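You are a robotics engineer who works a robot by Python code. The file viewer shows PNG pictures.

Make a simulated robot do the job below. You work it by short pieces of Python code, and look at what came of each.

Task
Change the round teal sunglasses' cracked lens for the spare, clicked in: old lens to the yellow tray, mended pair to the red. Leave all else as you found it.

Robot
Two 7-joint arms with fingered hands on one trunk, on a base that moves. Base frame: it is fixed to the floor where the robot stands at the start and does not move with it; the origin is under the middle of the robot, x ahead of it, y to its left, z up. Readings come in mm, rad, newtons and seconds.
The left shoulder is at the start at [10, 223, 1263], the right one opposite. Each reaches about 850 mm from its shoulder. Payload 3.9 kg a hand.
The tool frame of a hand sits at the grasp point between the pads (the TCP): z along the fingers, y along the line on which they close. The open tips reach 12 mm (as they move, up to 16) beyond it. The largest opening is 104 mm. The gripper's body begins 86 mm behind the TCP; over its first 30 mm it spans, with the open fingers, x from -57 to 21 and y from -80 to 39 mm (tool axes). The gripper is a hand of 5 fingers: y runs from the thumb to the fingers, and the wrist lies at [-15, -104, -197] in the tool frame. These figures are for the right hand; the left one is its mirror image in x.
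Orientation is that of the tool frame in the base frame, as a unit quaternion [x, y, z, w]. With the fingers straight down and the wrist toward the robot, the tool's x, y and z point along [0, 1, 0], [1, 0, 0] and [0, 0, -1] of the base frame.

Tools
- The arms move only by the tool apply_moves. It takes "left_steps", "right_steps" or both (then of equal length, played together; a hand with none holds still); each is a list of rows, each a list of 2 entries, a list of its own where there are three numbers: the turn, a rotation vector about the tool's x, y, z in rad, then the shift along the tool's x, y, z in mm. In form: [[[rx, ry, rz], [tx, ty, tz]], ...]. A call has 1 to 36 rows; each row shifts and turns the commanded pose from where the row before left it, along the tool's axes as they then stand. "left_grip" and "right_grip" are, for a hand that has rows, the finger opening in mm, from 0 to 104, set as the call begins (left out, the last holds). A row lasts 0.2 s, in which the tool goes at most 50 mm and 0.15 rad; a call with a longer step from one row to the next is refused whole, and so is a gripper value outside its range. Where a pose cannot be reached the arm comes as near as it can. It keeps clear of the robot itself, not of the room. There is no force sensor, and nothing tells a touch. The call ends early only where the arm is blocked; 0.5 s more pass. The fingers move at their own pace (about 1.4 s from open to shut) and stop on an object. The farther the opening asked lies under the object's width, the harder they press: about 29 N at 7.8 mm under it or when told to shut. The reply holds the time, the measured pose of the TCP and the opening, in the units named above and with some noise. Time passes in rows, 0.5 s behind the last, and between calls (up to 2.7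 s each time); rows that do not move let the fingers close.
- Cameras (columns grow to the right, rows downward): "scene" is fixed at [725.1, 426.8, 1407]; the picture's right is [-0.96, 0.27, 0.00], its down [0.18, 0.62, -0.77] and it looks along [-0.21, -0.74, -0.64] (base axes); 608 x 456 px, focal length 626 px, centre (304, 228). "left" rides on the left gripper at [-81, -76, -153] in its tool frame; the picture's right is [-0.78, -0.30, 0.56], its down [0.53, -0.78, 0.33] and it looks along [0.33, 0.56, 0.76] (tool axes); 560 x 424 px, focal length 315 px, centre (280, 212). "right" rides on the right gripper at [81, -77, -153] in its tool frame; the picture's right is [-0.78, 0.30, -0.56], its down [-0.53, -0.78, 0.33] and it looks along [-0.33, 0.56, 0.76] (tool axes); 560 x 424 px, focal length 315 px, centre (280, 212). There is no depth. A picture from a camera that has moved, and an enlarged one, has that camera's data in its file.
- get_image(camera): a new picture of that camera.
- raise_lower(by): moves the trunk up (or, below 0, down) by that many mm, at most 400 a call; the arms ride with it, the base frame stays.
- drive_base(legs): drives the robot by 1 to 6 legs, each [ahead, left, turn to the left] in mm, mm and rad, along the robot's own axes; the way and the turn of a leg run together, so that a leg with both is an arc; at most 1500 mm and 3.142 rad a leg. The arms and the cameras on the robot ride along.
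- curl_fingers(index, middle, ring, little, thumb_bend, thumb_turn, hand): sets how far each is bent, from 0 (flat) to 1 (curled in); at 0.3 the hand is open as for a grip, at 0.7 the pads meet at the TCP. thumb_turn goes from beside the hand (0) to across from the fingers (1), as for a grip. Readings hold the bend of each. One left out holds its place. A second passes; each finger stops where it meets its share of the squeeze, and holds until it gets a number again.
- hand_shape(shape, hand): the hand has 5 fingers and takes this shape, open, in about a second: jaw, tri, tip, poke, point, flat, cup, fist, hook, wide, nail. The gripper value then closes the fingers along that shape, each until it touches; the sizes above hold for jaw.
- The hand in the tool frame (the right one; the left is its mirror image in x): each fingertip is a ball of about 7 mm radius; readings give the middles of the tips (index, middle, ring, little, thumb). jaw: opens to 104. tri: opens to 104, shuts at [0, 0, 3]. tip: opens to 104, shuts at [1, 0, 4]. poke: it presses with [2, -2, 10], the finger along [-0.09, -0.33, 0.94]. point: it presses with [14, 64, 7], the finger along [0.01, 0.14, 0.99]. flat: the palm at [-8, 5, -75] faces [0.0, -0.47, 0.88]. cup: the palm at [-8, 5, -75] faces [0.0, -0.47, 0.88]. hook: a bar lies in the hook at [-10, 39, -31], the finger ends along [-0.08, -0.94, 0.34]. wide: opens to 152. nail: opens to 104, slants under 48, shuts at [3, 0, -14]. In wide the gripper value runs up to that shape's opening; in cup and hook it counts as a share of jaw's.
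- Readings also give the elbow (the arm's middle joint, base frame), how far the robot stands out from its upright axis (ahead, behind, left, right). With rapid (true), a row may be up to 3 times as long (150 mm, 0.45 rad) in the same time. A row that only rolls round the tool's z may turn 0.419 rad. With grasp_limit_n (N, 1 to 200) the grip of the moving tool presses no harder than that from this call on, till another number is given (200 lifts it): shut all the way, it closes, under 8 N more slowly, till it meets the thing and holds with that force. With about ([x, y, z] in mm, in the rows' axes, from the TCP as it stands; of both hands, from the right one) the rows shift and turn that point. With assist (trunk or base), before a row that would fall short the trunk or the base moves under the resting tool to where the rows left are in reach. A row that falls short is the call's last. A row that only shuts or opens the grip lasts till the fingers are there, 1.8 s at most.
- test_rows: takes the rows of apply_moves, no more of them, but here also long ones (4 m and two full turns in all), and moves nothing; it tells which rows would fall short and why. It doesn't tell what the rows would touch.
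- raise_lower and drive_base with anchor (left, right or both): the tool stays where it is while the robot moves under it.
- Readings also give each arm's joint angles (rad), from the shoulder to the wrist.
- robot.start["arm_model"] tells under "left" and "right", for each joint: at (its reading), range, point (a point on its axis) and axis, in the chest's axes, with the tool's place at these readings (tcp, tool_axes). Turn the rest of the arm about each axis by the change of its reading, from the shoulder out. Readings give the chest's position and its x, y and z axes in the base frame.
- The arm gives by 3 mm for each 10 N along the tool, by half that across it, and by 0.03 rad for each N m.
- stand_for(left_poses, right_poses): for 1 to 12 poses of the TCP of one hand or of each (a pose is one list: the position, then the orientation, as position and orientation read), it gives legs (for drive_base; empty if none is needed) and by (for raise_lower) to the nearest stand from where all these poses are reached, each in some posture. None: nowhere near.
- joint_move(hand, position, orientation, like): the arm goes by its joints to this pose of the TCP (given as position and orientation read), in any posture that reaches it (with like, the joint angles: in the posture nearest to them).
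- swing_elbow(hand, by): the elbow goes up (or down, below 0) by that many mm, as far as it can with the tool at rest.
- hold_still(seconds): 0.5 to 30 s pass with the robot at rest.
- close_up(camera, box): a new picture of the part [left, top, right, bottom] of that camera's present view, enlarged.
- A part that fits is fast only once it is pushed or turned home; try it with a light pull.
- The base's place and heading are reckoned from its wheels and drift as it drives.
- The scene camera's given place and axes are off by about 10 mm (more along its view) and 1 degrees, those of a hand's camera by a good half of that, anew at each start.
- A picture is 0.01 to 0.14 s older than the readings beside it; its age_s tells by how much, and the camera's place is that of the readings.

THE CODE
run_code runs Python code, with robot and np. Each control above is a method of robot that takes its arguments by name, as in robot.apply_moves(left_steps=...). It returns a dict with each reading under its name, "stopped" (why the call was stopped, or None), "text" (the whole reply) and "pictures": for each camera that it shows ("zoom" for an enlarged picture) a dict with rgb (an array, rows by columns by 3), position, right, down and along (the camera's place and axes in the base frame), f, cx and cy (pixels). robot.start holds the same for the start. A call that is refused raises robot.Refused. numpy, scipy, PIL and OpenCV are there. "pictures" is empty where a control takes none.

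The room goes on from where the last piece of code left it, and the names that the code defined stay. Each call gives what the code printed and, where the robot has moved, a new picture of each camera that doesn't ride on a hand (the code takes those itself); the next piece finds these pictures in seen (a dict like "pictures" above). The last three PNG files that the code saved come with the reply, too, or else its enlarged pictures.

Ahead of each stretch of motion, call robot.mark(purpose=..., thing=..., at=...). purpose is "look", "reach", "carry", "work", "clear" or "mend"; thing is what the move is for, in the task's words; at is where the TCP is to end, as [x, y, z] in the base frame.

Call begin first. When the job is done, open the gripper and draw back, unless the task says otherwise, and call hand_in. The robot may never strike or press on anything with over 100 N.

Request:
begin()

```text
The code runs in /workdir/runs/start0.
t: 0.0
left_position: [480.8, 94.8, 919.3]
left_orientation: [0.707, 0.707, 0.0, 0.0]
left_opening: 103.7
left_shape: jaw
left_bend: [0.3, 0.3, 0.3, 0.3, 0.3, 0.97]
left_fingertips: [[-5.6, 57.8, 3.2], [11.0, 59.0, 4.4], [27.7, 59.9, 0.0], [43.0, 57.3, -18.9], [-0.2, -59.3, 2.1]]
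left_joint angles: [0.503, 0.279, -0.656, 1.857, 0.129, -1.571, 0.696]
left_elbow: [176.6, 302.9, 992.5]
right_position: [312.9, -304.0, 923.1]
right_orientation: [0.707, 0.707, 0.0, 0.0]
right_opening: 103.5
right_shape: jaw
right_bend: [0.3, 0.3, 0.3, 0.3, 0.3, 0.97]
right_fingertips: [[6.5, 58.4, 3.2], [-11.9, 58.7, 4.2], [-28.2, 58.5, -0.1], [-42.8, 57.4, -18.9], [-0.8, -59.5, 2.1]]
right_joint angles: [-0.255, 0.346, 0.257, 2.417, 0.415, -1.541, 0.096]
right_elbow: [-50.6, -341.2, 961.4]
trunk travel left (down, up): [-377.0, 14.0]
robot x, y, heading: [-1.9, -2.0, 0.001]
stands out: [557.0, 313.0, 372.0, 406.0]
chest position: [-29.4, -0.7, 1263.5]
chest axes: [[1.0, 0.0, -0.0012], [0.0, 1.0, 0.0007], [0.0012, -0.0007, 1.0]]
at 0 s; pictures: scene
```

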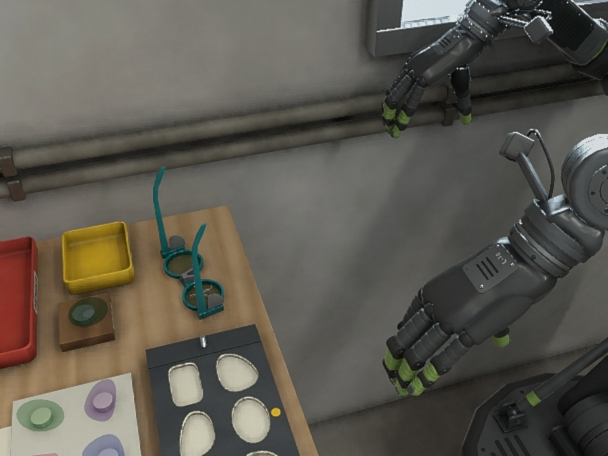

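```python
import json
from PIL import Image
print({k:v for k,v in robot.start.items() if k not in ('pictures','text')})
def save(p,name):
    Image.fromarray(p['rgb']).save(name)
def cam(p): return {k:v for k,v in p.items() if k!='rgb'}
for c in ['left','right']:
    r=robot.get_image(camera=c)
    print(r['pictures'].keys())
    p=r['pictures'][c]; save(p,c+'.png'); print(cam(p))
r=robot.close_up(camera='scene',box=[120,160,280,330]); p=r['pictures']['zoom']; save(p,'z.png'); print(cam(p), p['rgb'].shape)
```

```text
{'stopped': None, 't': 0.0, 'left_position': [480.8, 94.8, 919.3], 'left_orientation': [0.707, 0.707, 0.0, 0.0], 'left_opening': 103.7, 'left_shape': 'jaw', 'left_bend': [0.3, 0.3, 0.3, 0.3, 0.3, 0.97], 'left_fingertips': [[-5.6, 57.8, 3.2], [11.0, 59.0, 4.4], [27.7, 59.9, 0.0], [43.0, 57.3, -18.9], [-0.2, -59.3, 2.1]], 'left_joint angles': [0.503, 0.279, -0.656, 1.857, 0.129, -1.571, 0.696], 'left_elbow': [176.6, 302.9, 992.5], 'right_position': [312.9, -304.0, 923.1], 'right_orientation': [0.707, 0.707, 0.0, 0.0], 'right_opening': 103.5, 'right_shape': 'jaw', 'right_bend': [0.3, 0.3, 0.3, 0.3, 0.3, 0.97], 'right_fingertips': [[6.5, 58.4, 3.2], [-11.9, 58.7, 4.2], [-28.2, 58.5, -0.1], [-42.8, 57.4, -18.9], [-0.8, -59.5, 2.1]], 'right_joint angles': [-0.255, 0.346, 0.257, 2.417, 0.415, -1.541, 0.096], 'right_elbow': [-50.6, -341.2, 961.4], 'trunk travel left (down, up)': [-377.0, 14.0], 'robot x, y, heading': [-1.9, -2.0, 0.001], 'stands out': [557.0, 313.0, 372.0, 406.0], 'chest position': [-29.4, -0.7, 1263.5], 'chest axes': [[1.0, 0.0, -0.0012], [0.0, 1.0, 0.0007], [0.0012, -0.0007, 1.0]], 'arm_model': {'left': {'at': [0.50353, 0.2796, -0.65677, 1.85633, 0.12933, -1.57045, 0.69569], 'range': [[-1.15192, 2.96706], [-0.40143, 2.56563], [-2.56563, 2.56563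], [0.03491, 2.51327], [-2.86234, 2.86234], [-2.00713, 2.00713], [-3.00197, 3.00197]], 'point': [[40.1, 154.4, 0.5], [40.1, 223.9, 0.5], [85.7, 251.0, -82.3], [207.5, 302.4, -270.7], [280.1, 242.4, -240.8], [406.2, 110.7, -145.7], [439.3, 110.7, -189.6]], 'axis': [[0.0, -1.0, 0.0007], [0.8759, 0.0003, 0.4824], [-0.4637, -0.2755, 0.8421], [-0.4294, -0.7615, -0.4856], [-0.613, 0.6405, -0.4625], [-0.5113, -0.7679, -0.3858], [-0.6025, 0.0002, 0.7981]], 'slides': [False, False, False, False, False, False, False], 'tcp': [510.8, 95.6, -342.8], 'tool_axes': [[-0.0002, 1.0, -0.0004], [1.0, 0.0002, 0.0009], [0.0009, -0.0004, -1.0]]}, 'right': {'at': [-0.25429, 0.3461, 0.25674, 2.41693, 0.41469, -1.5406, 0.09564], 'range': [[-1.15192, 2.96706], [-0.40143, 2.56563], [-2.56563, 2.56563], [0.03491, 2.51327], [-2.86234, 2.86234], [-2.00713, 2.00713], [-3.00197, 3.00197]], 'point': [[40.1, -152.7, 0.7], [40.1, -222.2, 0.8], [16.8, -255.6, -88.7], [-18.3, -338.3, -300.6], [71.5, -337.1, -259.4], [238.5, -317.4, -141.1], [271.7, -317.4, -184.9]], 'axis': [[0.0, -1.0, 0.0007], [-0.9678, 0.0002, 0.2516], [-0.2367, -0.3398, -0.9102], [-0.1633, -0.9096, 0.382], [0.8121, 0.0959, 0.5755], [0.0763, -0.9954, 0.0582], [0.6028, -0.0005, -0.7979]], 'slides': [False, False, False, False, False, False, False], 'tcp': [343.2, -302.5, -338.2], 'tool_axes': [[0.0, 1.0, -0.0006], [1.0, 0.0, 0.0012], [0.0012, -0.0006, -1.0]]}}}
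dict_keys(['left'])
{'position': array([ 403.7,   13.3, 1070.4]), 'right': array([-0.2948, -0.7763, -0.5572]), 'down': array([-0.7771,  0.534 , -0.333 ]), 'along': array([ 0.5561,  0.3349, -0.7607]), 'f': 314.6, 'cx': 280.0, 'cy': 212.0, 'age_s': 0.052}
dict_keys(['right'])
{'position': array([ 235.8, -220.7, 1075.4]), 'right': array([ 0.296 , -0.7766,  0.5561]), 'down': array([-0.7766, -0.5347, -0.3333]), 'along': array([ 0.5561, -0.3332, -0.7614]), 'f': 314.6, 'cx': 280.0, 'cy': 212.0, 'age_s': 0.032}
{'position': array([ 725.1,  426.8, 1407. ]), 'right': array([-0.9616,  0.2743,  0.    ]), 'down': array([ 0.1765,  0.6187, -0.7656]), 'along': array([-0.21  , -0.7362, -0.6433]), 'f': 1680.3, 'cx': 583.0, 'cy': 182.4, 'age_s': 0.079} (456, 608, 3)
at 0 s; pictures: left.png, right.png, z.png
```

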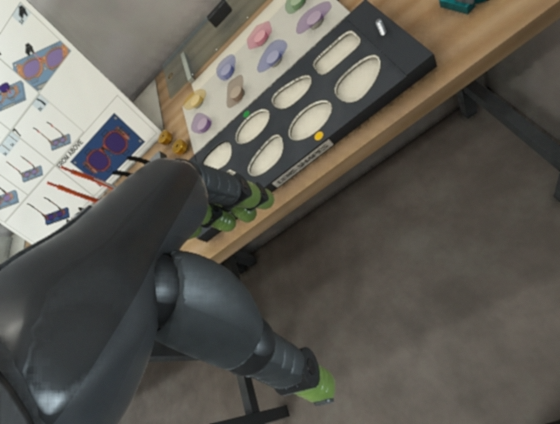

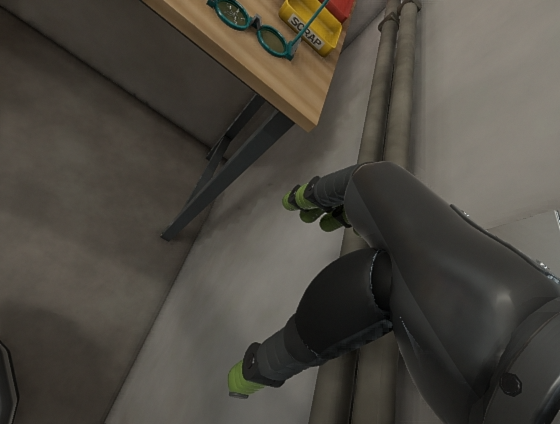

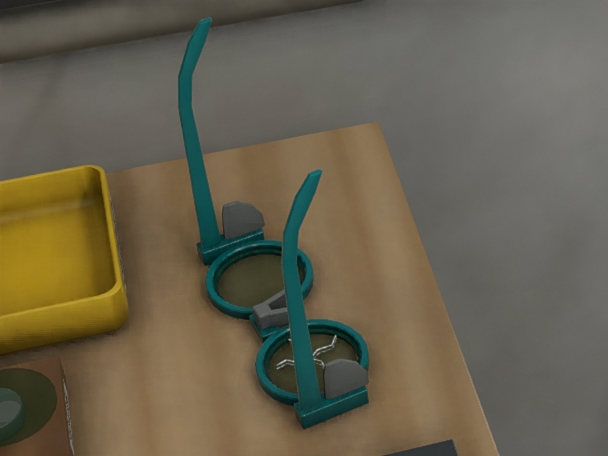

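```python
def zoom(c,box,name):
    r=robot.close_up(camera=c,box=box); p=r['pictures']['zoom']; save(p,name); return p
z1=zoom('scene',[150,235,250,325],'z1.png')
z2=zoom('scene',[40,275,140,360],'z2.png')
z3=zoom('right',[195,0,355,100],'z3.png')
print(cam(z1),cam(z2),cam(z3))
```

```text
{'position': array([ 725.1,  426.8, 1407. ]), 'right': array([-0.9616,  0.2743,  0.    ]), 'down': array([ 0.1765,  0.6187, -0.7656]), 'along': array([-0.21  , -0.7362, -0.6433]), 'f': 3173.9, 'cx': 830.9, 'cy': -35.5, 'age_s': 0.079} {'position': array([ 725.1,  426.8, 1407. ]), 'right': array([-0.9616,  0.2743,  0.    ]), 'down': array([ 0.1765,  0.6187, -0.7656]), 'along': array([-0.21  , -0.7362, -0.6433]), 'f': 3360.6, 'cx': 1452.0, 'cy': -252.1, 'age_s': 0.079} {'position': array([ 235.8, -220.7, 1075.4]), 'right': array([ 0.296 , -0.7766,  0.5561]), 'down': array([-0.7766, -0.5347, -0.3333]), 'along': array([ 0.5561, -0.3332, -0.7614]), 'f': 1101.1, 'cx': 297.5, 'cy': 742.0, 'age_s': 0.032}
at 0 s; pictures: z1.png, z2.png, z3.png
```

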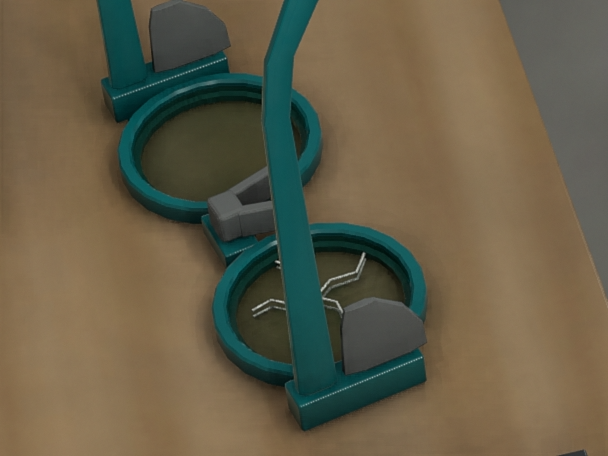

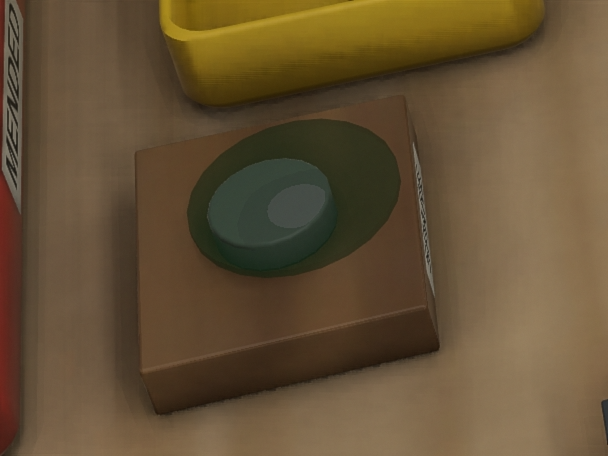

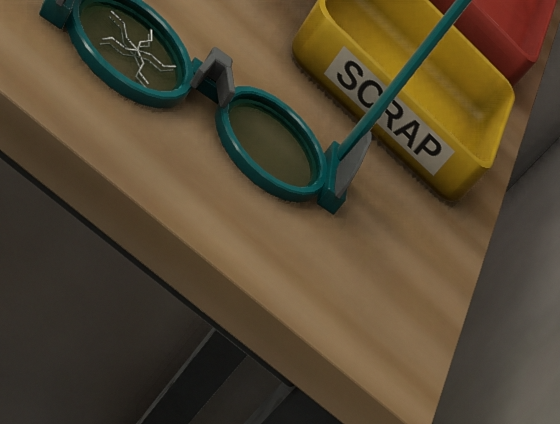

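```python
a=zoom('left',[0,0,200,250],'z1.png')
b=zoom('left',[160,0,460,230],'z2.png')
c=zoom('scene',[0,200,310,456],'z3.png')
```

```text
at 0 s; pictures: z1.png, z2.png, z3.png
```

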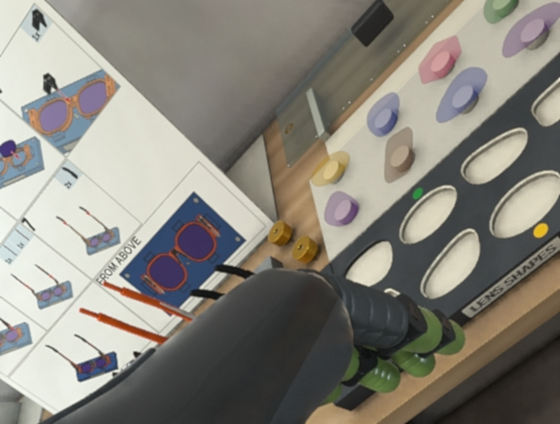

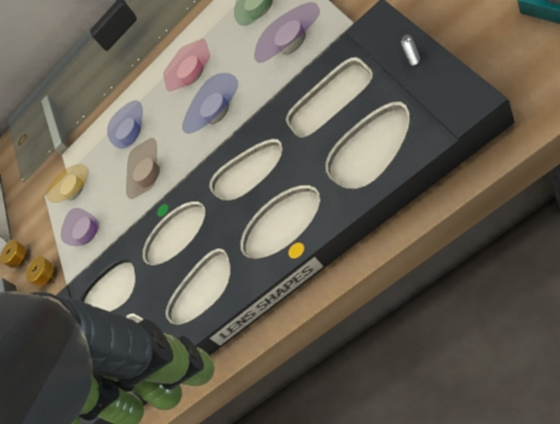

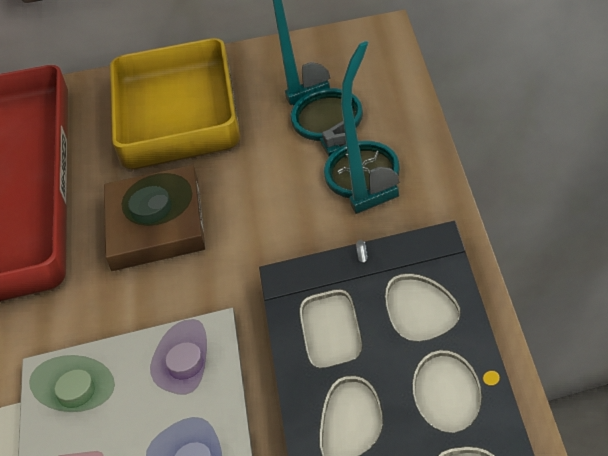

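```python
def ray(p,u,v):
    d=p['along']+p['right']*(u-p['cx'])/p['f']+p['down']*(v-p['cy'])/p['f']
    return np.array(p['position'],float), d/np.linalg.norm(d)
def tri(*obs):
    A=np.zeros((3,3));b=np.zeros(3);R=[]
    for p,u,v in obs:
        o,d=ray(p,u,v);M=np.eye(3)-np.outer(d,d);A+=M;b+=M@o;R.append((o,M))
    x=np.linalg.solve(A,b)
    return x.round(1),[round(float(np.linalg.norm(M@(x-o))),1) for o,M in R]
def onz(p,u,v,z):
    o,d=ray(p,u,v);return (o+d*(z-o[2])/d[2]).round(1)
def proj(p,X):
    d=np.array(X,float)-p['position'];zc=d@p['along']
    return np.array([p['cx']+p['f']*(d@p['right'])/zc,p['cy']+p['f']*(d@p['down'])/zc])
S0=robot.get_image(camera='scene')['pictures']['scene']
R0=robot.get_image(camera='right')['pictures']['right']
L0=robot.get_image(camera='left')['pictures']['left']
print('corner',tri((S0,228,206),(R0,317,124)))
print('crack',tri((z1,322,298),(z3,137,50)))
print('lens2',tri((z1,218,155),(z3,270,145)))
print('pin',tri((S0,203,338),(L0,378,21)))
print('yellow dot',tri((S0,275.5,412),(L0,319,135.5)))
print('box corner',tri((S0,254,324),(L0,436,56)))
a=zoom('right',[200,0,293,70],'z1.png')
b=zoom('left',[430,0,523,70],'z2.png')
c=zoom('scene',[0,220,150,370],'z3.png')
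```

```text
corner (array([ 624.4, -355.6,  790.9]), [5.5, 5.5])
crack (array([ 690.9, -172.2,  793.1]), [6.1, 6.1])
lens2 (array([ 710.3, -236.5,  790.7]), [6.7, 6.7])
pin (array([706.7, -63.3, 835.7]), [2.7, 2.7])
yellow dot (array([645.5,  47. , 818.9]), [4.2, 4.2])
box corner (array([641.1, -83.5, 814.8]), [4.9, 4.9])
at 0 s; pictures: z1.png, z2.png, z3.png
```

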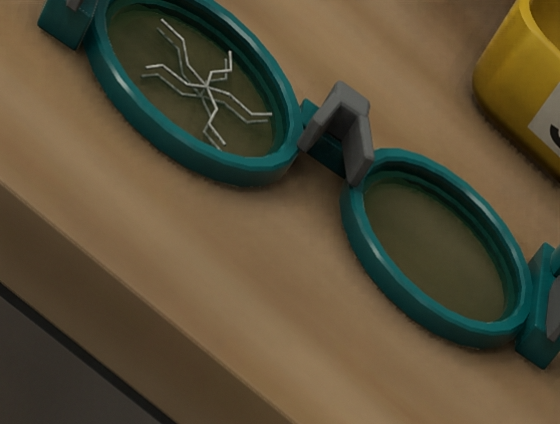

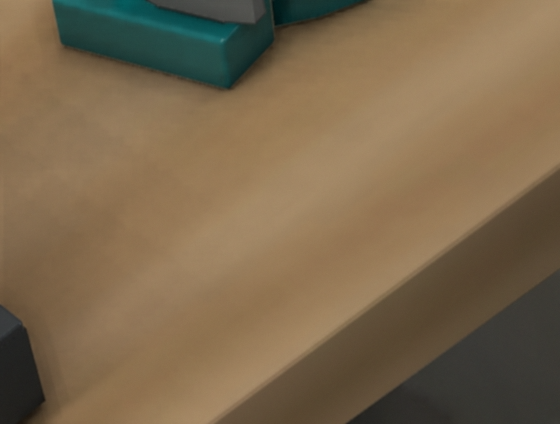

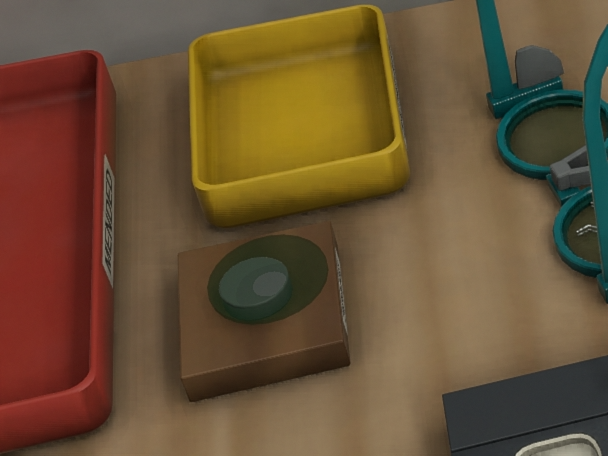

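```python
zt=791
for n,(u,v) in dict(yel_bl=(70,294),yel_br=(134,282),blk_bl=(62,350.5),blk_br=(115,339),red_br=(35,362),tab=(228,206),tab2=(0,241),edge=(318,456)).items():
    print(n,onz(S0,u,v,zt))
for z in [805,810,815,820,825]:
    print(z,'blocktop',[onz(z2,*q,z) for q in [(136,153),(405,96),(425,305),(141,373)]],'lens',onz(z2,294,197,z+10))
# pipe clamp
print('clamp',tri((S0,449,100),(R0,391,18)), tri((S0,10,160),(R0,391,18)))
print('clamp',tri((S0,449,100),(R0,430,300)))
a=zoom('scene',[105,290,125,340],'z1.png')
b=zoom('scene',[300,0,608,230],'z2.png')
c=zoom('right',[260,0,440,130],'z3.png')
```

```text
yel_bl [ 867.9 -231.3  791. ]
yel_br [ 782.6 -230.9  791. ]
blk_bl [ 877.4 -133.4  791. ]
blk_br [ 813.2 -134.1  791. ]
red_br [ 908.8 -124.   791. ]
tab [ 625.6 -363.9  791. ]
tab2 [ 968.4 -373.6  791. ]
edge [613.4  89.5 791. ]
805 blocktop [array([ 878.8, -202.6,  805. ]), array([ 815. , -204.3,  805. ]), array([ 813.5, -134. ,  805. ]), array([ 876.8, -131.1,  805. ])] lens [ 840.2 -167.1  815. ]
810 blocktop [array([ 877.5, -197.3,  810. ]), array([ 814.2, -199.1,  810. ]), array([ 812.8, -129.3,  810. ]), array([ 875.5, -126.4,  810. ])] lens [ 839.2 -162.1  820. ]
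815 blocktop [array([ 876.3, -192.1,  815. ]), array([ 813.5, -193.8,  815. ]), array([ 812. , -124.7,  815. ]), array([ 874.3, -121.8,  815. ])] lens [ 838.2 -157.1  825. ]
820 blocktop [array([ 875. , -186.9,  820. ]), array([ 812.7, -188.6,  820. ]), array([ 811.3, -120. ,  820. ]), array([ 873. , -117.2,  820. ])] lens [ 837.3 -152.1  830. ]
825 blocktop [array([ 873.7, -181.7,  825. ]), array([ 812. , -183.4,  825. ]), array([ 810.6, -115.3,  825. ]), array([ 871.7, -112.5,  825. ])] lens [ 836.3 -147.1  835. ]
clamp (array([ 344.5, -236.9, 1024.8]), [19.1, 19.1]) (array([ 920.8, -398.6,  882. ]), [25.1, 25.1])
clamp (array([ 296.6, -318.7,  979.7]), [23.0, 23.0])
at 0 s; pictures: z1.png, z2.png, z3.png
```

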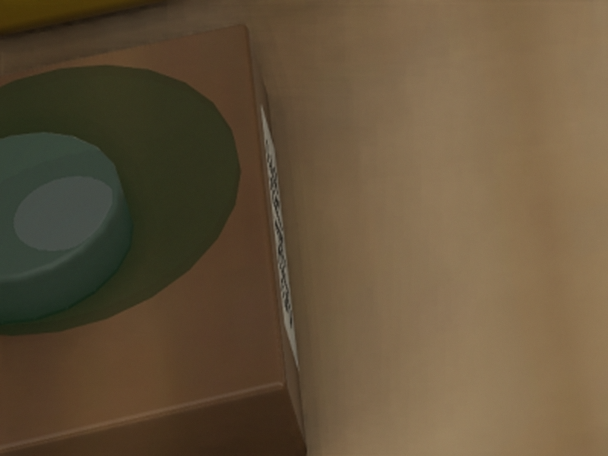

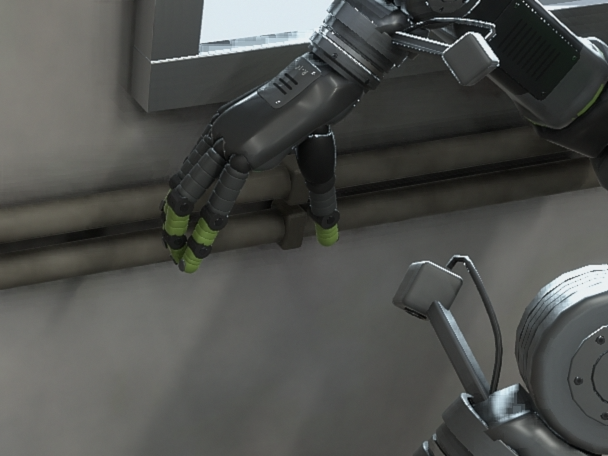

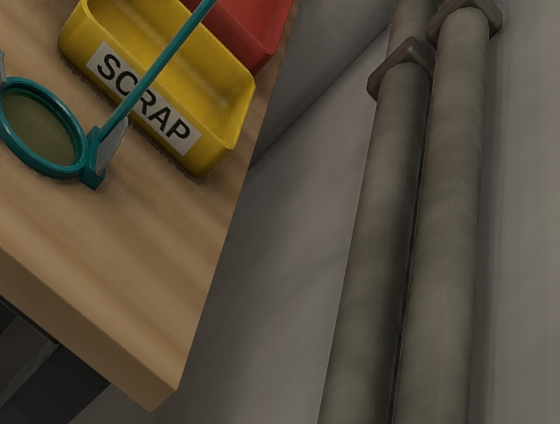

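```python
def tri_yz(a,b):
    (o1,d1),(o2,d2)=ray(*a),ray(*b)
    t=np.linalg.solve(np.array([d1[1:],-d2[1:]]).T,(o2-o1)[1:])
    return (o1+t[0]*d1).round(0),(o2+t[1]*d2).round(0)
print(tri_yz((S0,304,113),(R0,399,130)),tri_yz((S0,304,136),(R0,372,130)))
print(onz(R0,105,423,0),onz(R0,210,207,0), onz(S0,320,420,0),onz(S0,560,348,0))
def line_y(p,u,v,y):
    o,d=ray(p,u,v);return (o+d*(y-o[1])/d[1]).round(0)
for y in (-600,-700,-800): print(line_y(S0,375,57,y))
print([m for m in dir(robot) if not m.startswith('_')])
import inspect
for m in ['apply_moves','test_rows','stand_for','joint_move','curl_fingers','hand_shape','drive_base','raise_lower','mark']:
    try: print(m,inspect.signature(getattr(robot,m)), getattr(robot,m).__doc__)
    except Exception as e: print(m,e)
```

```text
(array([ 500., -364.,  939.]), array([ 491., -364.,  939.])) (array([ 499., -367.,  898.]), array([ 529., -367.,  898.]))
[ 128.3 -436.6    0. ] [ 850.1 -406.4    0. ] [ 435.9 -437.9    0. ] [-288.7 -473.7    0. ]
[ 294. -600.  897.]
[ 252. -700.  847.]
[ 210. -800.  797.]
['Refused', 'start']
apply_moves (**given) None
test_rows (**given) None
stand_for (**given) None
joint_move (**given) None
curl_fingers (**given) None
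hand_shape (**given) None
drive_base (**given) None
raise_lower (**given) None
mark (**given) None
at 0 s; pictures: none, as the robot has not moved
```

```python
def above(p,u,v,xy):
    # height at which pixel ray passes nearest the vertical through xy
    o,d=ray(p,u,v); t=((np.array(xy[:2])-o[:2])@d[:2])/(d[:2]@d[:2]); return (o+t*d).round(1)
A=onz(z1,305,430,zt);B=onz(z1,426,380,zt);print(A,B,np.linalg.norm(A-B),np.degrees(np.arctan2(*(A-B)[1::-1])))
print(above(z1,301,405,A),above(z1,423,352,B))
h=above(z1,301,405,A)[2]
print('blk top',[onz(z1,*q,h) for q in [(288,382),(301,405),(423,352),(103,80),(112,99),(228,53)]])
for hh in (797,799,801):
  print(hh,'rim1',[onz(z1,*q,hh) for q in [(215,300),(426,290),(325,224),(280,371)]])
  print(hh,'rim2',[onz(z1,*q,hh) for q in [(119,155),(321,130),(225,74),(200,208)]])
print('shield', tri((z1,347,372),(z1,347,372)) if 0 else '', onz(z1,345,372,h),onz(z1,418,351,h),above(z1,372,297,onz(z1,382,362,h)))
print('temple base',onz(z1,298,393,h),onz(z1,336,384,h))
print('temple tip',above(S0,204,225,onz(z1,390,365,h)), above(S0,196,247,onz(z1,315,388,h)))
print('yellow top',[[onz(S0,*q,z) for q in [(62,232),(125,222),(132,267),(63,280)]] for z in (815,820)])
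print('red top',[[onz(S0,*q,z) for q in [(34,237),(28,346)]] for z in (815,820)])
print('legs',onz(R0,165,238,0),onz(L0,245,418,0),onz(L0,285,412,0),onz(L0,465,112,0))
print('table',onz(R0,317,124,zt),onz(R0,352,30,zt),onz(R0,175,0,zt))
q=[0.7071,0.7071,0,0]
for kw in [dict(right_poses=[[700,-205,800]+q,[825,-290,830]+q,[840,-195,830]+q,[970,-240,805]+q]),
           dict(right_poses=[[700,-205,800]+q,[825,-290,830]+q,[840,-195,830]+q,[970,-240,805]+q],left_poses=[[825,-260,830,0.924,0.383,0,0]])]:
    try: print(robot.stand_for(**kw)['text'])
    except Exception as e: print(e)
```

```text
[ 704.9 -136.5  791. ] [ 671.9 -145.   791. ] 34.077118422777474 14.444035724492231
[ 704.9 -136.5  800.5] [ 671.8 -145.   801.6]
blk top [array([ 706.9, -145.2,  800.5]), array([ 704.9, -136.5,  800.5]), array([ 671.7, -146.1,  800.5]), array([ 740.4, -275. ,  800.5]), array([ 738.8, -266.2,  800.5]), array([ 704.6, -276.8,  800.5])]
797 rim1 [array([ 721.1, -183. ,  797. ]), array([ 666.6, -171.3,  797. ]), array([ 688.5, -203.5,  797. ]), array([ 708.2, -152.9,  797. ])]
797 rim2 [array([ 739.5, -246.3,  797. ]), array([ 683.8, -241. ,  797. ]), array([ 706.6, -272. ,  797. ]), array([ 720.5, -219. ,  797. ])]
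799 rim1 [array([ 721.1, -181. ,  799. ]), array([ 666.8, -169.3,  799. ]), array([ 688.7, -201.4,  799. ]), array([ 708.3, -151. ,  799. ])]
799 rim2 [array([ 739.5, -244.1,  799. ]), array([ 683.9, -238.9,  799. ]), array([ 706.6, -269.7,  799. ]), array([ 720.5, -216.9,  799. ])]
801 rim1 [array([ 721.1, -179. ,  801. ]), array([ 667. , -167.4,  801. ]), array([ 688.8, -199.3,  801. ]), array([ 708.4, -149.1,  801. ])]
801 rim2 [array([ 739.4, -241.9,  801. ]), array([ 684. , -236.7,  801. ]), array([ 706.7, -267.4,  801. ]), array([ 720.5, -214.8,  801. ])]
shield  [ 692.3 -144.7  800.5] [ 672.9 -146.8  800.5] [ 682.9 -145.5  824.6]
temple base [ 705.  -140.8  800.5] [ 695.2 -141.2  800.5]
temple tip [ 683.3 -144.1  940.6] [ 696.2 -141.1  912. ]
yellow top [[array([ 873.6, -338.8,  815. ]), array([ 783.8, -337. ,  815. ]), array([ 780.8, -235.5,  815. ]), array([ 871.3, -235.1,  815. ])], [array([ 872.4, -332.3,  820. ]), array([ 783.3, -330.5,  820. ]), array([ 780.3, -229.9,  820. ]), array([ 870.1, -229.6,  820. ])]]
red top [[array([ 912.4, -338.2,  815. ]), array([ 910.7, -129.9,  815. ])], [array([ 910.8, -331.8,  820. ]), array([ 909.2, -125.2,  820. ])]]
legs [ 651.7 -322.     0. ] [497.2 913.4   0. ] [466.3 735.5   0. ] [1089.8 -304.1    0. ]
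table [ 617.1 -350.4  791. ] [ 927.4 -350.6  791. ] [ 621.9 -108.   791. ]
legs: [[375.0, 0.0, 0.0]]
by: -100.0
legs: [[375.0, -75.0, 0.0]]
by: -100.0
at 0 s; pictures: scene
```

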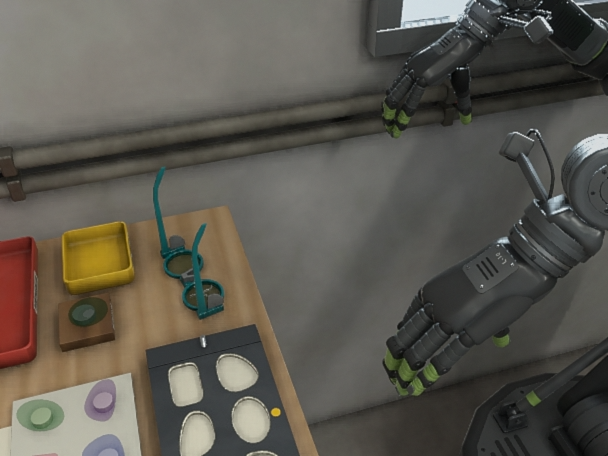

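```python
from scipy.spatial.transform import Rotation as Rot
from PIL import ImageDraw
st=robot.start
def pose(r,h): return np.array(r[h+'_position'],float), Rot.from_quat(r[h+'_orientation']).as_matrix()
def tipsw(r,h):
    P,R=pose(r,h); return P+np.array(r[h+'_fingertips'])@R.T
def overlay(p,pts,name,rad=None,lines=None,scale=1):
    im=Image.fromarray(p['rgb']).resize((p['rgb'].shape[1]*scale,p['rgb'].shape[0]*scale),Image.BICUBIC);d=ImageDraw.Draw(im)
    for X in pts:
        u,v=proj(p,X)*scale; d.ellipse([u-2,v-2,u+2,v+2],fill='red')
        if rad:
            rr=scale*rad*p['f']/((np.array(X)-p['position'])@p['along']); d.ellipse([u-rr,v-rr,u+rr,v+rr],outline='red')
    for L in (lines or []):
        d.line([tuple(proj(p,X)*scale) for X in L],fill='magenta')
    im.save(name)
ZR=zoom('scene',[370,70,490,160],'t.png'); overlay(ZR,tipsw(st,'right'),'z1.png',7)
ZL=zoom('scene',[375,305,525,417],'t.png'); overlay(ZL,tipsw(st,'left'),'z2.png',7)
overlay(R0,tipsw(st,'right'),'z3.png',7,scale=2)
import os; os.remove('t.png')
```

```text
at 0 s; pictures: z1.png, z2.png, z3.png
```

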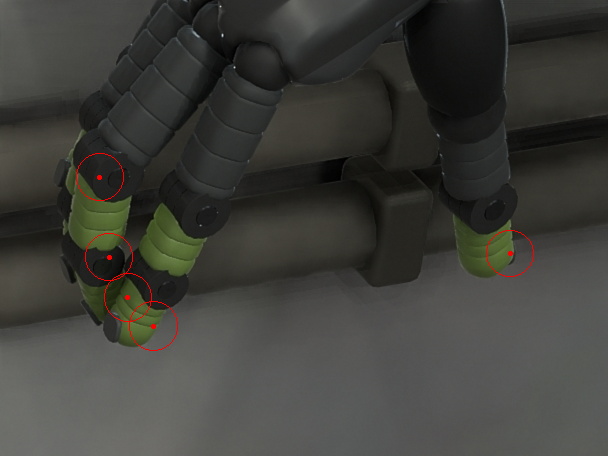

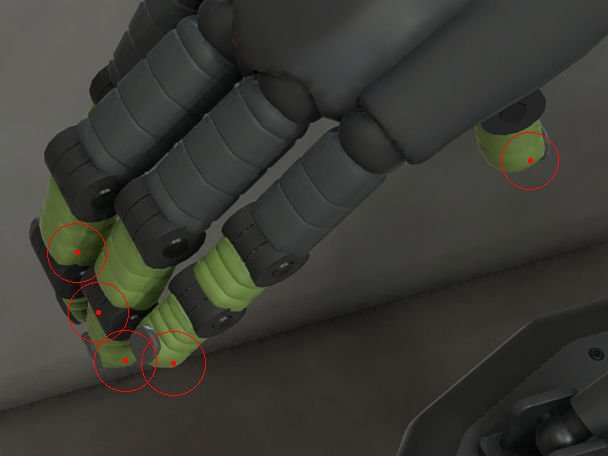

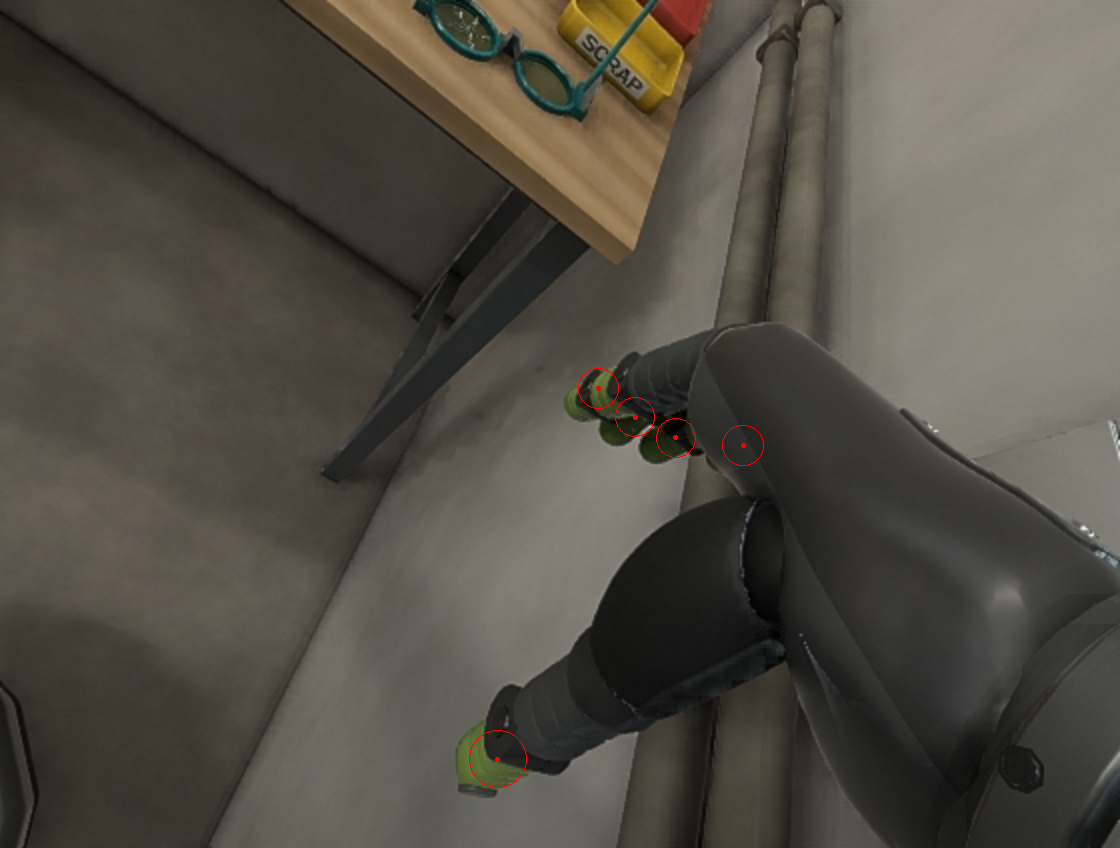

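```python
C1=zoom('scene',[0,135,101,211],'z1.png')
C2=zoom('right',[345,0,438,70],'z2.png')
C3=zoom('right',[265,170,358,240],'z3.png')
```

```text
at 0 s; pictures: z1.png, z2.png, z3.png
```

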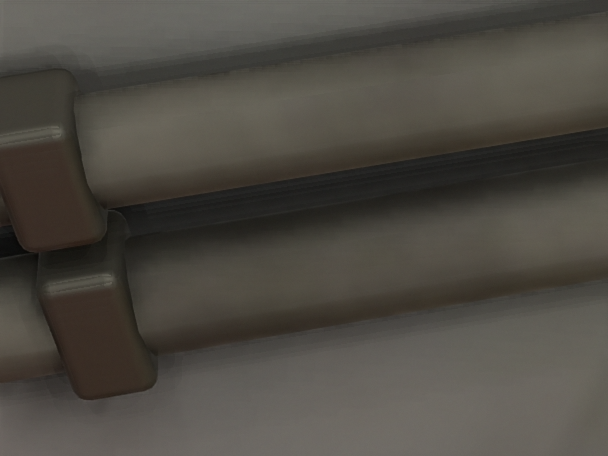

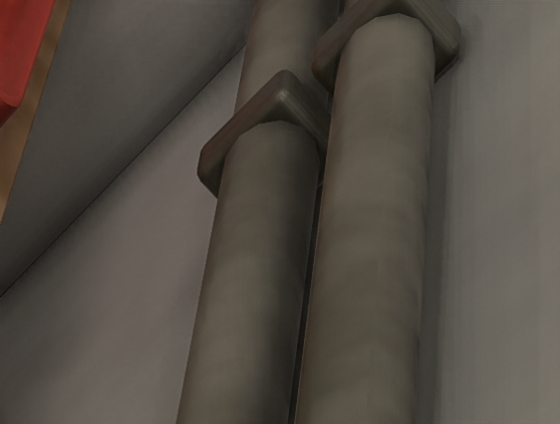

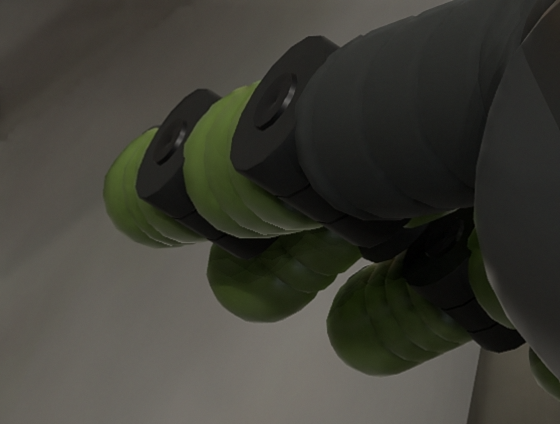

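```python
C4=zoom('right',[200,345,293,415],'z1.png')
C5=zoom('right',[270,0,363,70],'z2.png')
C6=zoom('scene',[45,215,146,291],'z3.png')
```

```text
at 0 s; pictures: z1.png, z2.png, z3.png
```

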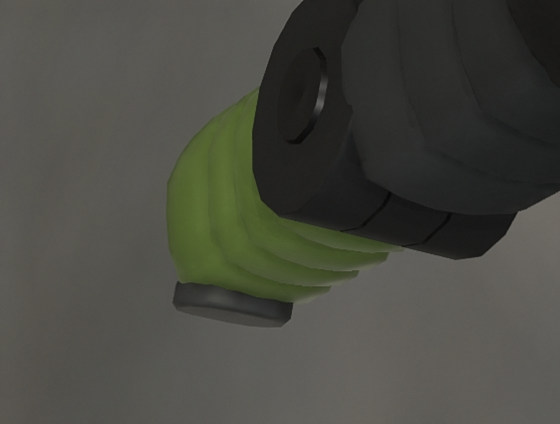

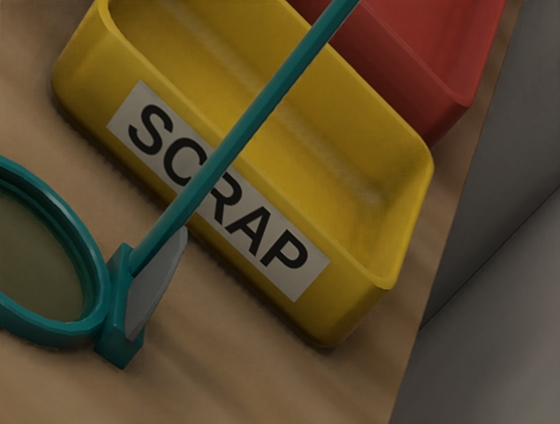

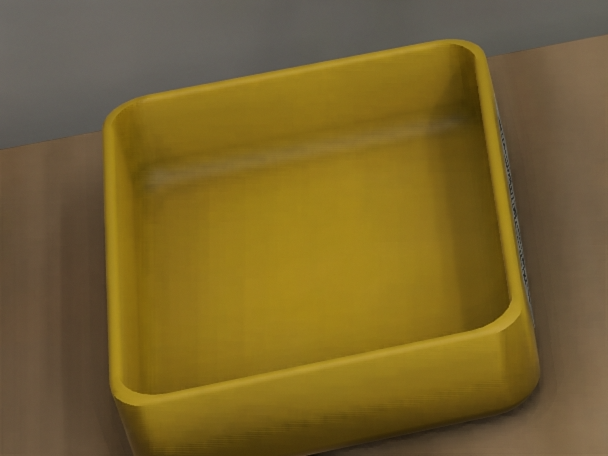

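```python
from scipy.optimize import least_squares
CAL={'scene':np.zeros(6),'right':np.zeros(6),'left':np.zeros(6)}
def Rc(p): 
    M=np.array([p['right'],p['down'],p['along']]).T
    U,_,V=np.linalg.svd(M); return U@V
def fix(p,c,cal=None):
    e=(cal or CAL)[c]; R=Rc(p); R2=R@Rot.from_rotvec(e[:3]).as_matrix()
    q=dict(p); q['position']=np.array(p['position'])+R@e[3:]; q['right'],q['down'],q['along']=R2.T; return q
tr=tipsw(st,'right');tl=tipsw(st,'left')
known=[('scene',ZR,133,324,tr[0]),('scene',ZR,483,254,tr[4]),('scene',ZL,513,146,tl[4]),('scene',ZL,160,340,tl[3]),('scene',ZL,113,340,tl[2]),
 ('right',C3,162,188,tr[0]),('right',C3,264,264,tr[1]),('right',C3,386,318,tr[2]),('right',C4,248,215,tr[4]),
 ('left',L0,318,385,tl[4]),('left',L0,263,199,tl[0])]
pts={'clamp':[('scene',C1,116,280),('right',C2,284,95)],
'ynr':[('scene',C6,472,47),('right',C5,386,283)],
'yfr':[('scene',C6,114,110),('right',C5,431,153)],
'tc':[('scene',S0,228,206),('right',R0,317.3,124.3)],
'crack':[('scene',z1,322,298),('right',z3,137,50)],
'blkR':[('scene',z1,228,53),('right',z3,341,197)],
'blkL':[('scene',z1,426,380),('left',L0,430+232/6.02,87/6.02)],
'dot':[('scene',S0,275.5,412),('left',L0,319,135.5)],
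'pin':[('scene',S0,202.5,339),('left',L0,378,21)],
'box':[('scene',S0,255.5,324.5),('left',L0,435.5,56)],
}
def solve(known,pts,sk=1.2,sp=0.4,verbose=True):
    names=list(pts); cs=['scene','right','left']
    x0=np.r_[np.concatenate([CAL[c] for c in cs]),np.concatenate([tri(*[(fix(p,c),u,v) for c,p,u,v in pts[n]])[0] for n in names])]
    def err(p,u,v,X):
        d=np.array(X)-p['position']; return (proj(p,X)-[u,v])*(d@p['along'])/p['f']
    def f(x):
        cal={c:x[6*i:6*i+6] for i,c in enumerate(cs)}; r=[]
        for c in cs:
            s=1 if c=='scene' else .6
            r+=list(cal[c][:3]/(0.012*s))+list(cal[c][3:]/(8*s))
        for c,p,u,v,X in known: r+=list(err(fix(p,c,cal),u,v,X)/sk)
        for i,n in enumerate(names):
            for c,p,u,v in pts[n]: r+=list(err(fix(p,c,cal),u,v,x[18+3*i:21+3*i])/(sp*2))
        return np.array(r)
    s=least_squares(f,x0,x_scale='jac'); x=s.x
    cov=np.linalg.inv(s.jac.T@s.jac); sd=np.sqrt(np.diag(cov))
    if verbose:
        print('cost',s.cost)
        for i,c in enumerate(cs): print(c,np.degrees(x[6*i:6*i+3]).round(2),x[6*i+3:6*i+6].round(1))
        for i,n in enumerate(names): print(n,x[18+3*i:21+3*i].round(1),sd[18+3*i:21+3*i].round(1))
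    return {c:x[6*i:6*i+6] for i,c in enumerate(cs)},s
CAL,s=solve(known,pts); print(s.fun[18:].round(1))
S=fix(S0,'scene');R=fix(R0,'right')
print(tri_yz((S,304,113),(R,399,130)),tri_yz((S,304,136),(R,372,130)))
print(onz(R,105,423,0),onz(R,210,207,0), onz(S,320,420,0),onz(S,560,348,0))
```

```text
cost 10.802843083030204
scene [ 0.29  0.51 -0.05] [-3.3  6.1 -5.4]
right [0.33 0.23 0.2 ] [ 4.  -2.3 -6.1]
left [-0.07  0.06 -0.08] [-1.4 -4.   0.9]
clamp [ 913.9 -384.6  878.6] [2.9 3.5 3.2]
ynr [ 781.6 -320.7  823.7] [2.3 2.6 2.7]
yfr [ 865.1 -319.6  822.7] [2.7 3.1 3.1]
tc [ 622.5 -352.1  798.3] [1.7 2.1 2.2]
crack [ 690.8 -168.3  800.1] [1.9 2.1 2.4]
blkR [ 701.6 -268.5  805.7] [1.9 2.2 2.4]
blkL [ 670.2 -128.4  803.8] [1.7 2.6 2.8]
dot [646.   48.9 819.7] [1.5 1.3 2.1]
pin [706.6 -60.8 836.9] [1.8 2.  2.4]
box [638.8 -78.8 819.2] [1.5 2.  2.4]
[-0.   0.3  0.7  0.2 -0.3 -0.3  0.1  0.4 -0.1  0.2 -0.2 -0.8  0.7 -0.
  0.5  0.5  0.1 -0.1 -0.3  0.3  0.2 -0.2  0.1  0.5  0.5 -0.1 -0.1 -0.2
 -0.2  0.   0.4  0.9  0.9 -0.1 -0.3 -0.6 -0.6  0.1  0.1  0.1  0.1 -0.
 -0.7 -1.2 -1.4  0.3  0.1  0.2  0.  -0.1  0.3  0.3  0.1 -0.5 -0.7 -1.2
 -0.2  1.2  0.5  0.7  0.1 -0.8]
(array([ 486., -394.,  921.]), array([ 546., -394.,  921.])) (array([ 487., -387.,  883.]), array([ 570., -387.,  883.]))
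[ 135.4 -437.1    0. ] [ 865.  -408.3    0. ] [ 424.4 -435.7    0. ] [-306.4 -470.6    0. ]
at 0 s; pictures: none, as the robot has not moved
```

```python
zt=798
L=fix(L0,'left')
for n,(u,v) in dict(nut1=(165,140),nut2=(180,149),card=(163,132),card2=(30,245),orange1=(115,188),orange2=(100,202),black=(148,163),plate=(170,95),blk=(220,14),boxend=(208,241),edge=(215,264)).items():
    print(n,onz(L,u,v,zt+5))
b1=onz(L,115,188,zt+5)
print(above(L,62,167,b1),above(L,48,182,onz(L,100,202,zt+5)))
for n,(u,v,z) in dict(otip=(62,167,930),otip2=(48,182,930),btip=(128,158,900)).items(): print(n,onz(L,u,v,z))
a=zoom('left',[30,130,190,250],'z1.png')
b=zoom('left',[140,230,400,424],'z2.png')
```

```text
nut1 [876.2 289.6 803. ]
nut2 [824.8 259.  803. ]
card [900.5 291.7 803. ]
card2 [943.5 776.7 803. ]
orange1 [872.3 436.8 803. ]
orange2 [872.1 486.  803. ]
black [858.7 338.6 803. ]
plate [981.8 260.1 803. ]
blk [1070.9  101.6  803. ]
boxend [630.2 239.6 803. ]
edge [594.2 236.  803. ]
[871.6 437.6 896.5] [873.5 484.6 895.7]
otip [783.  356.5 930. ]
otip2 [782.8 392.6 930. ]
btip [735.1 256.5 900. ]
at 0 s; pictures: z1.png, z2.png
```

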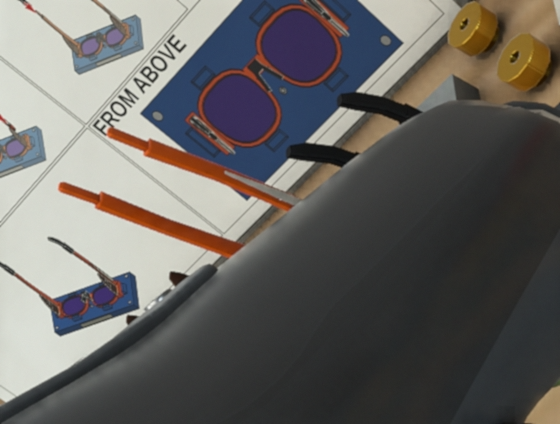

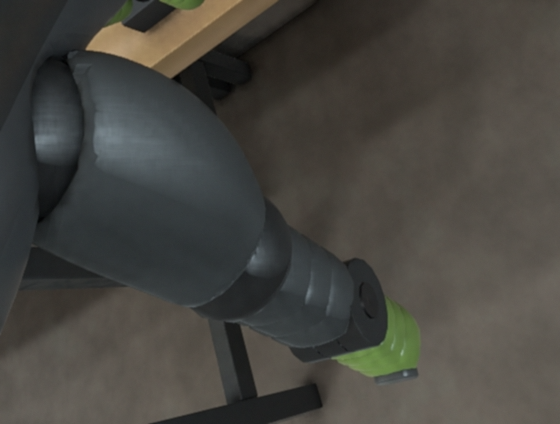

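```python
from scipy.spatial.transform import Slerp
from scipy.interpolate import PchipInterpolator
def Rdown(yaw=0.0):
    return Rot.from_euler('z',yaw).as_matrix()@np.array([[0,1,0],[1,0,0],[0,0,-1.]]).T
def path_rows(P0,R0_,wps,step=35,rstep=0.11,nmin=2,ease=True):
    Ps=[np.array(P0,float)]+[np.array(w[0],float) for w in wps]
    Rs=[R0_]+[w[1] for w in wps]
    L=[max(np.linalg.norm(Ps[i+1]-Ps[i])/step,np.linalg.norm(Rot.from_matrix(Rs[i].T@Rs[i+1]).as_rotvec())/rstep,1e-3) for i in range(len(wps))]
    s=np.r_[0,np.cumsum(L)]
    n=max(nmin,int(np.ceil(s[-1]*(1.25 if ease else 1))))
    u=np.linspace(0,1,n+1)
    if ease: u=u-0.25*np.sin(2*np.pi*u)/(2*np.pi)*1.0
    ss=np.clip(u*s[-1],0,s[-1])
    Pp=PchipInterpolator(s,np.array(Ps))(ss); Rr=Slerp(s,Rot.from_matrix(np.array(Rs)))(ss).as_matrix()
    return [[Rot.from_matrix(Rr[i].T@Rr[i+1]).as_rotvec().round(5).tolist(),(Rr[i].T@(Pp[i+1]-Pp[i])).round(3).tolist()] for i in range(n)]
last=dict(st)
CMD={h:pose(st,h) for h in ('left','right')}
def show(r,h='right'):
    P,R=pose(r,h)
    print('t',r['t'],'stopped',r['stopped'],h,P,'rot',np.degrees(Rot.from_matrix(R@Rdown().T).as_rotvec()).round(2),'open',r[h+'_opening'],'elbow',r[h+'_elbow'],'q',r[h+'_joint angles'])
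def go(h,wps,grip=None,step=35,rstep=0.11,nmin=2,ease=True,pad=0,**kw):
    global last
    rows=path_rows(*CMD[h],wps,step,rstep,nmin,ease)+[[[0,0,0],[0,0,0]]]*pad
    a={h+'_steps':rows}
    if grip is not None: a[h+'_grip']=grip
    r=robot.apply_moves(**a,**kw); last=r
    CMD[h]=(np.array(wps[-1][0],float),wps[-1][1])
    show(r,h); print(' err',(pose(r,h)[0]-CMD[h][0]).round(1),len(rows),'rows')
    return r
robot.mark(purpose='clear',thing='left hand, clear of the other kits on the bench',at=[370,260,1010])
r=go('left',[([370,260,1010],Rdown())])
print(r['text'])
```

```text
t 2.8 stopped None left [ 369.5  261.  1011.3] rot [0. 0. 0.] open 103.9 elbow [84.5, 437.7, 1028.1] q [0.234, 0.723, -0.147, 2.398, 0.581, -1.751, 0.606]
 err [-0.5  1.   1.3] 8 rows
t: 2.8
left_position: [369.5, 261.0, 1011.3]
left_orientation: [0.707, 0.707, 0.0, 0.0]
left_opening: 103.9
left_shape: jaw
left_bend: [0.3, 0.3, 0.3, 0.3, 0.3, 0.97]
left_fingertips: [[-5.6, 57.8, 3.2], [11.0, 59.0, 4.4], [27.7, 59.9, 0.0], [43.0, 57.3, -18.9], [-0.2, -59.3, 2.1]]
left_joint angles: [0.234, 0.723, -0.147, 2.398, 0.581, -1.751, 0.606]
left_elbow: [84.5, 437.7, 1028.1]
right_position: [313.0, -302.2, 923.9]
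right_orientation: [0.707, 0.707, 0.0, 0.0]
right_opening: 103.5
right_shape: jaw
right_bend: [0.3, 0.3, 0.3, 0.3, 0.3, 0.97]
right_fingertips: [[6.5, 58.4, 3.2], [-11.9, 58.7, 4.2], [-28.2, 58.5, -0.1], [-42.8, 57.4, -18.9], [-0.8, -59.5, 2.1]]
right_joint angles: [-0.253, 0.346, 0.257, 2.417, 0.414, -1.541, 0.096]
right_elbow: [-50.6, -341.2, 961.4]
left joints allow a turn about the tool's z of: [4.014, -0.349]
trunk travel left (down, up): [-377.0, 14.0]
robot x, y, heading: [-1.9, -2.0, 0.001]
stands out: [446.0, 314.0, 515.0, 405.0]
chest position: [-30.4, 0.3, 1262.6]
chest axes: [[1.0, 0.0, -0.0006], [0.0, 1.0, -0.0002], [0.0006, 0.0002, 1.0]]
at 3 s; pictures: scene
```

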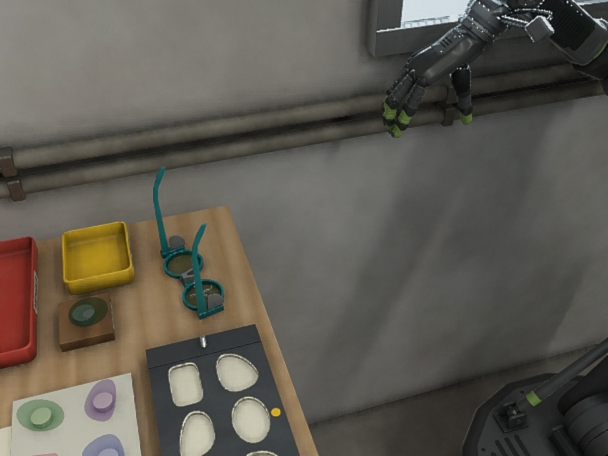

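```python
L1=robot.get_image(camera='left')['pictures']['left']; Image.fromarray(L1['rgb']).resize((1120,848),Image.BICUBIC).save('z1.png')
S=fix(S0,'scene')
print([onz(S,u,v,z) for u,v in [(462,450),(478,405),(520,378)] for z in (200,)])
```

```text
[array([ 201. , -159.8,  200. ]), array([ 114.4, -250.5,  200. ]), array([ -16.3, -289.8,  200. ])]
at 3 s; pictures: z1.png
```

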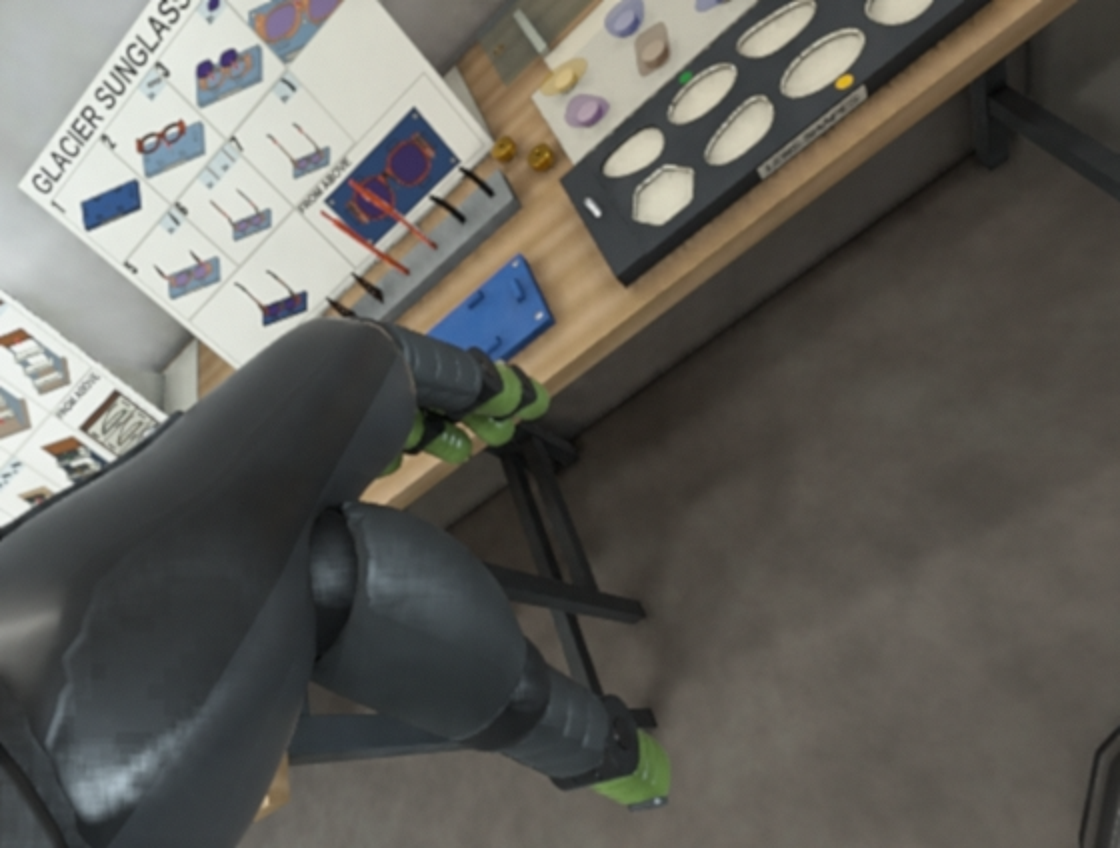

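```python
L=fix(L1,'left')
print(onz(L,143,380,798),onz(L,130,408,798),onz(L,322,306,0),onz(L,326,358,0))
```

```text
[438.7 683.6 798. ] [407.7 720.7 798. ] [648.3 666.    0. ] [471.9 727.5   0. ]
at 3 s; pictures: none, as the robot has not moved
```

```python
robot.mark(purpose='reach',thing='round teal sunglasses',at=[618,-199,923])
r=robot.drive_base(legs=[[305,105,0]]); last=r
print(r['text'])
R1=robot.get_image(camera='right')['pictures']['right']; Image.fromarray(R1['rgb']).resize((1120,848),Image.BICUBIC).save('z1.png')
```

```text
t: 5.4
left_position: [675.1, 362.6, 1010.1]
left_orientation: [0.707, 0.707, 0.0, 0.0]
left_opening: 103.9
left_shape: jaw
left_bend: [0.3, 0.3, 0.3, 0.3, 0.3, 0.97]
left_fingertips: [[-5.6, 57.8, 3.2], [11.0, 59.0, 4.4], [27.7, 59.9, 0.0], [43.0, 57.3, -18.9], [-0.2, -59.3, 2.1]]
left_joint angles: [0.234, 0.723, -0.147, 2.398, 0.581, -1.749, 0.606]
left_elbow: [391.9, 540.3, 1028.7]
right_position: [616.8, -199.9, 924.4]
right_orientation: [0.707, 0.707, 0.0, 0.0]
right_opening: 103.5
right_shape: jaw
right_bend: [0.3, 0.3, 0.3, 0.3, 0.3, 0.97]
right_fingertips: [[6.5, 58.4, 3.2], [-11.9, 58.7, 4.2], [-28.2, 58.5, -0.1], [-42.8, 57.4, -18.9], [-0.8, -59.5, 2.1]]
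right_joint angles: [-0.255, 0.346, 0.257, 2.417, 0.415, -1.539, 0.096]
right_elbow: [255.6, -232.6, 962.9]
trunk travel left (down, up): [-377.0, 14.0]
robot x, y, heading: [310.0, 105.5, 0.005]
stands out: [447.0, 313.0, 515.0, 404.0]
chest position: [273.3, 102.8, 1262.4]
chest axes: [[1.0, -0.0002, -0.0014], [0.0002, 1.0, -0.0004], [0.0014, 0.0004, 1.0]]
at 5 s; pictures: scene, z1.png
```

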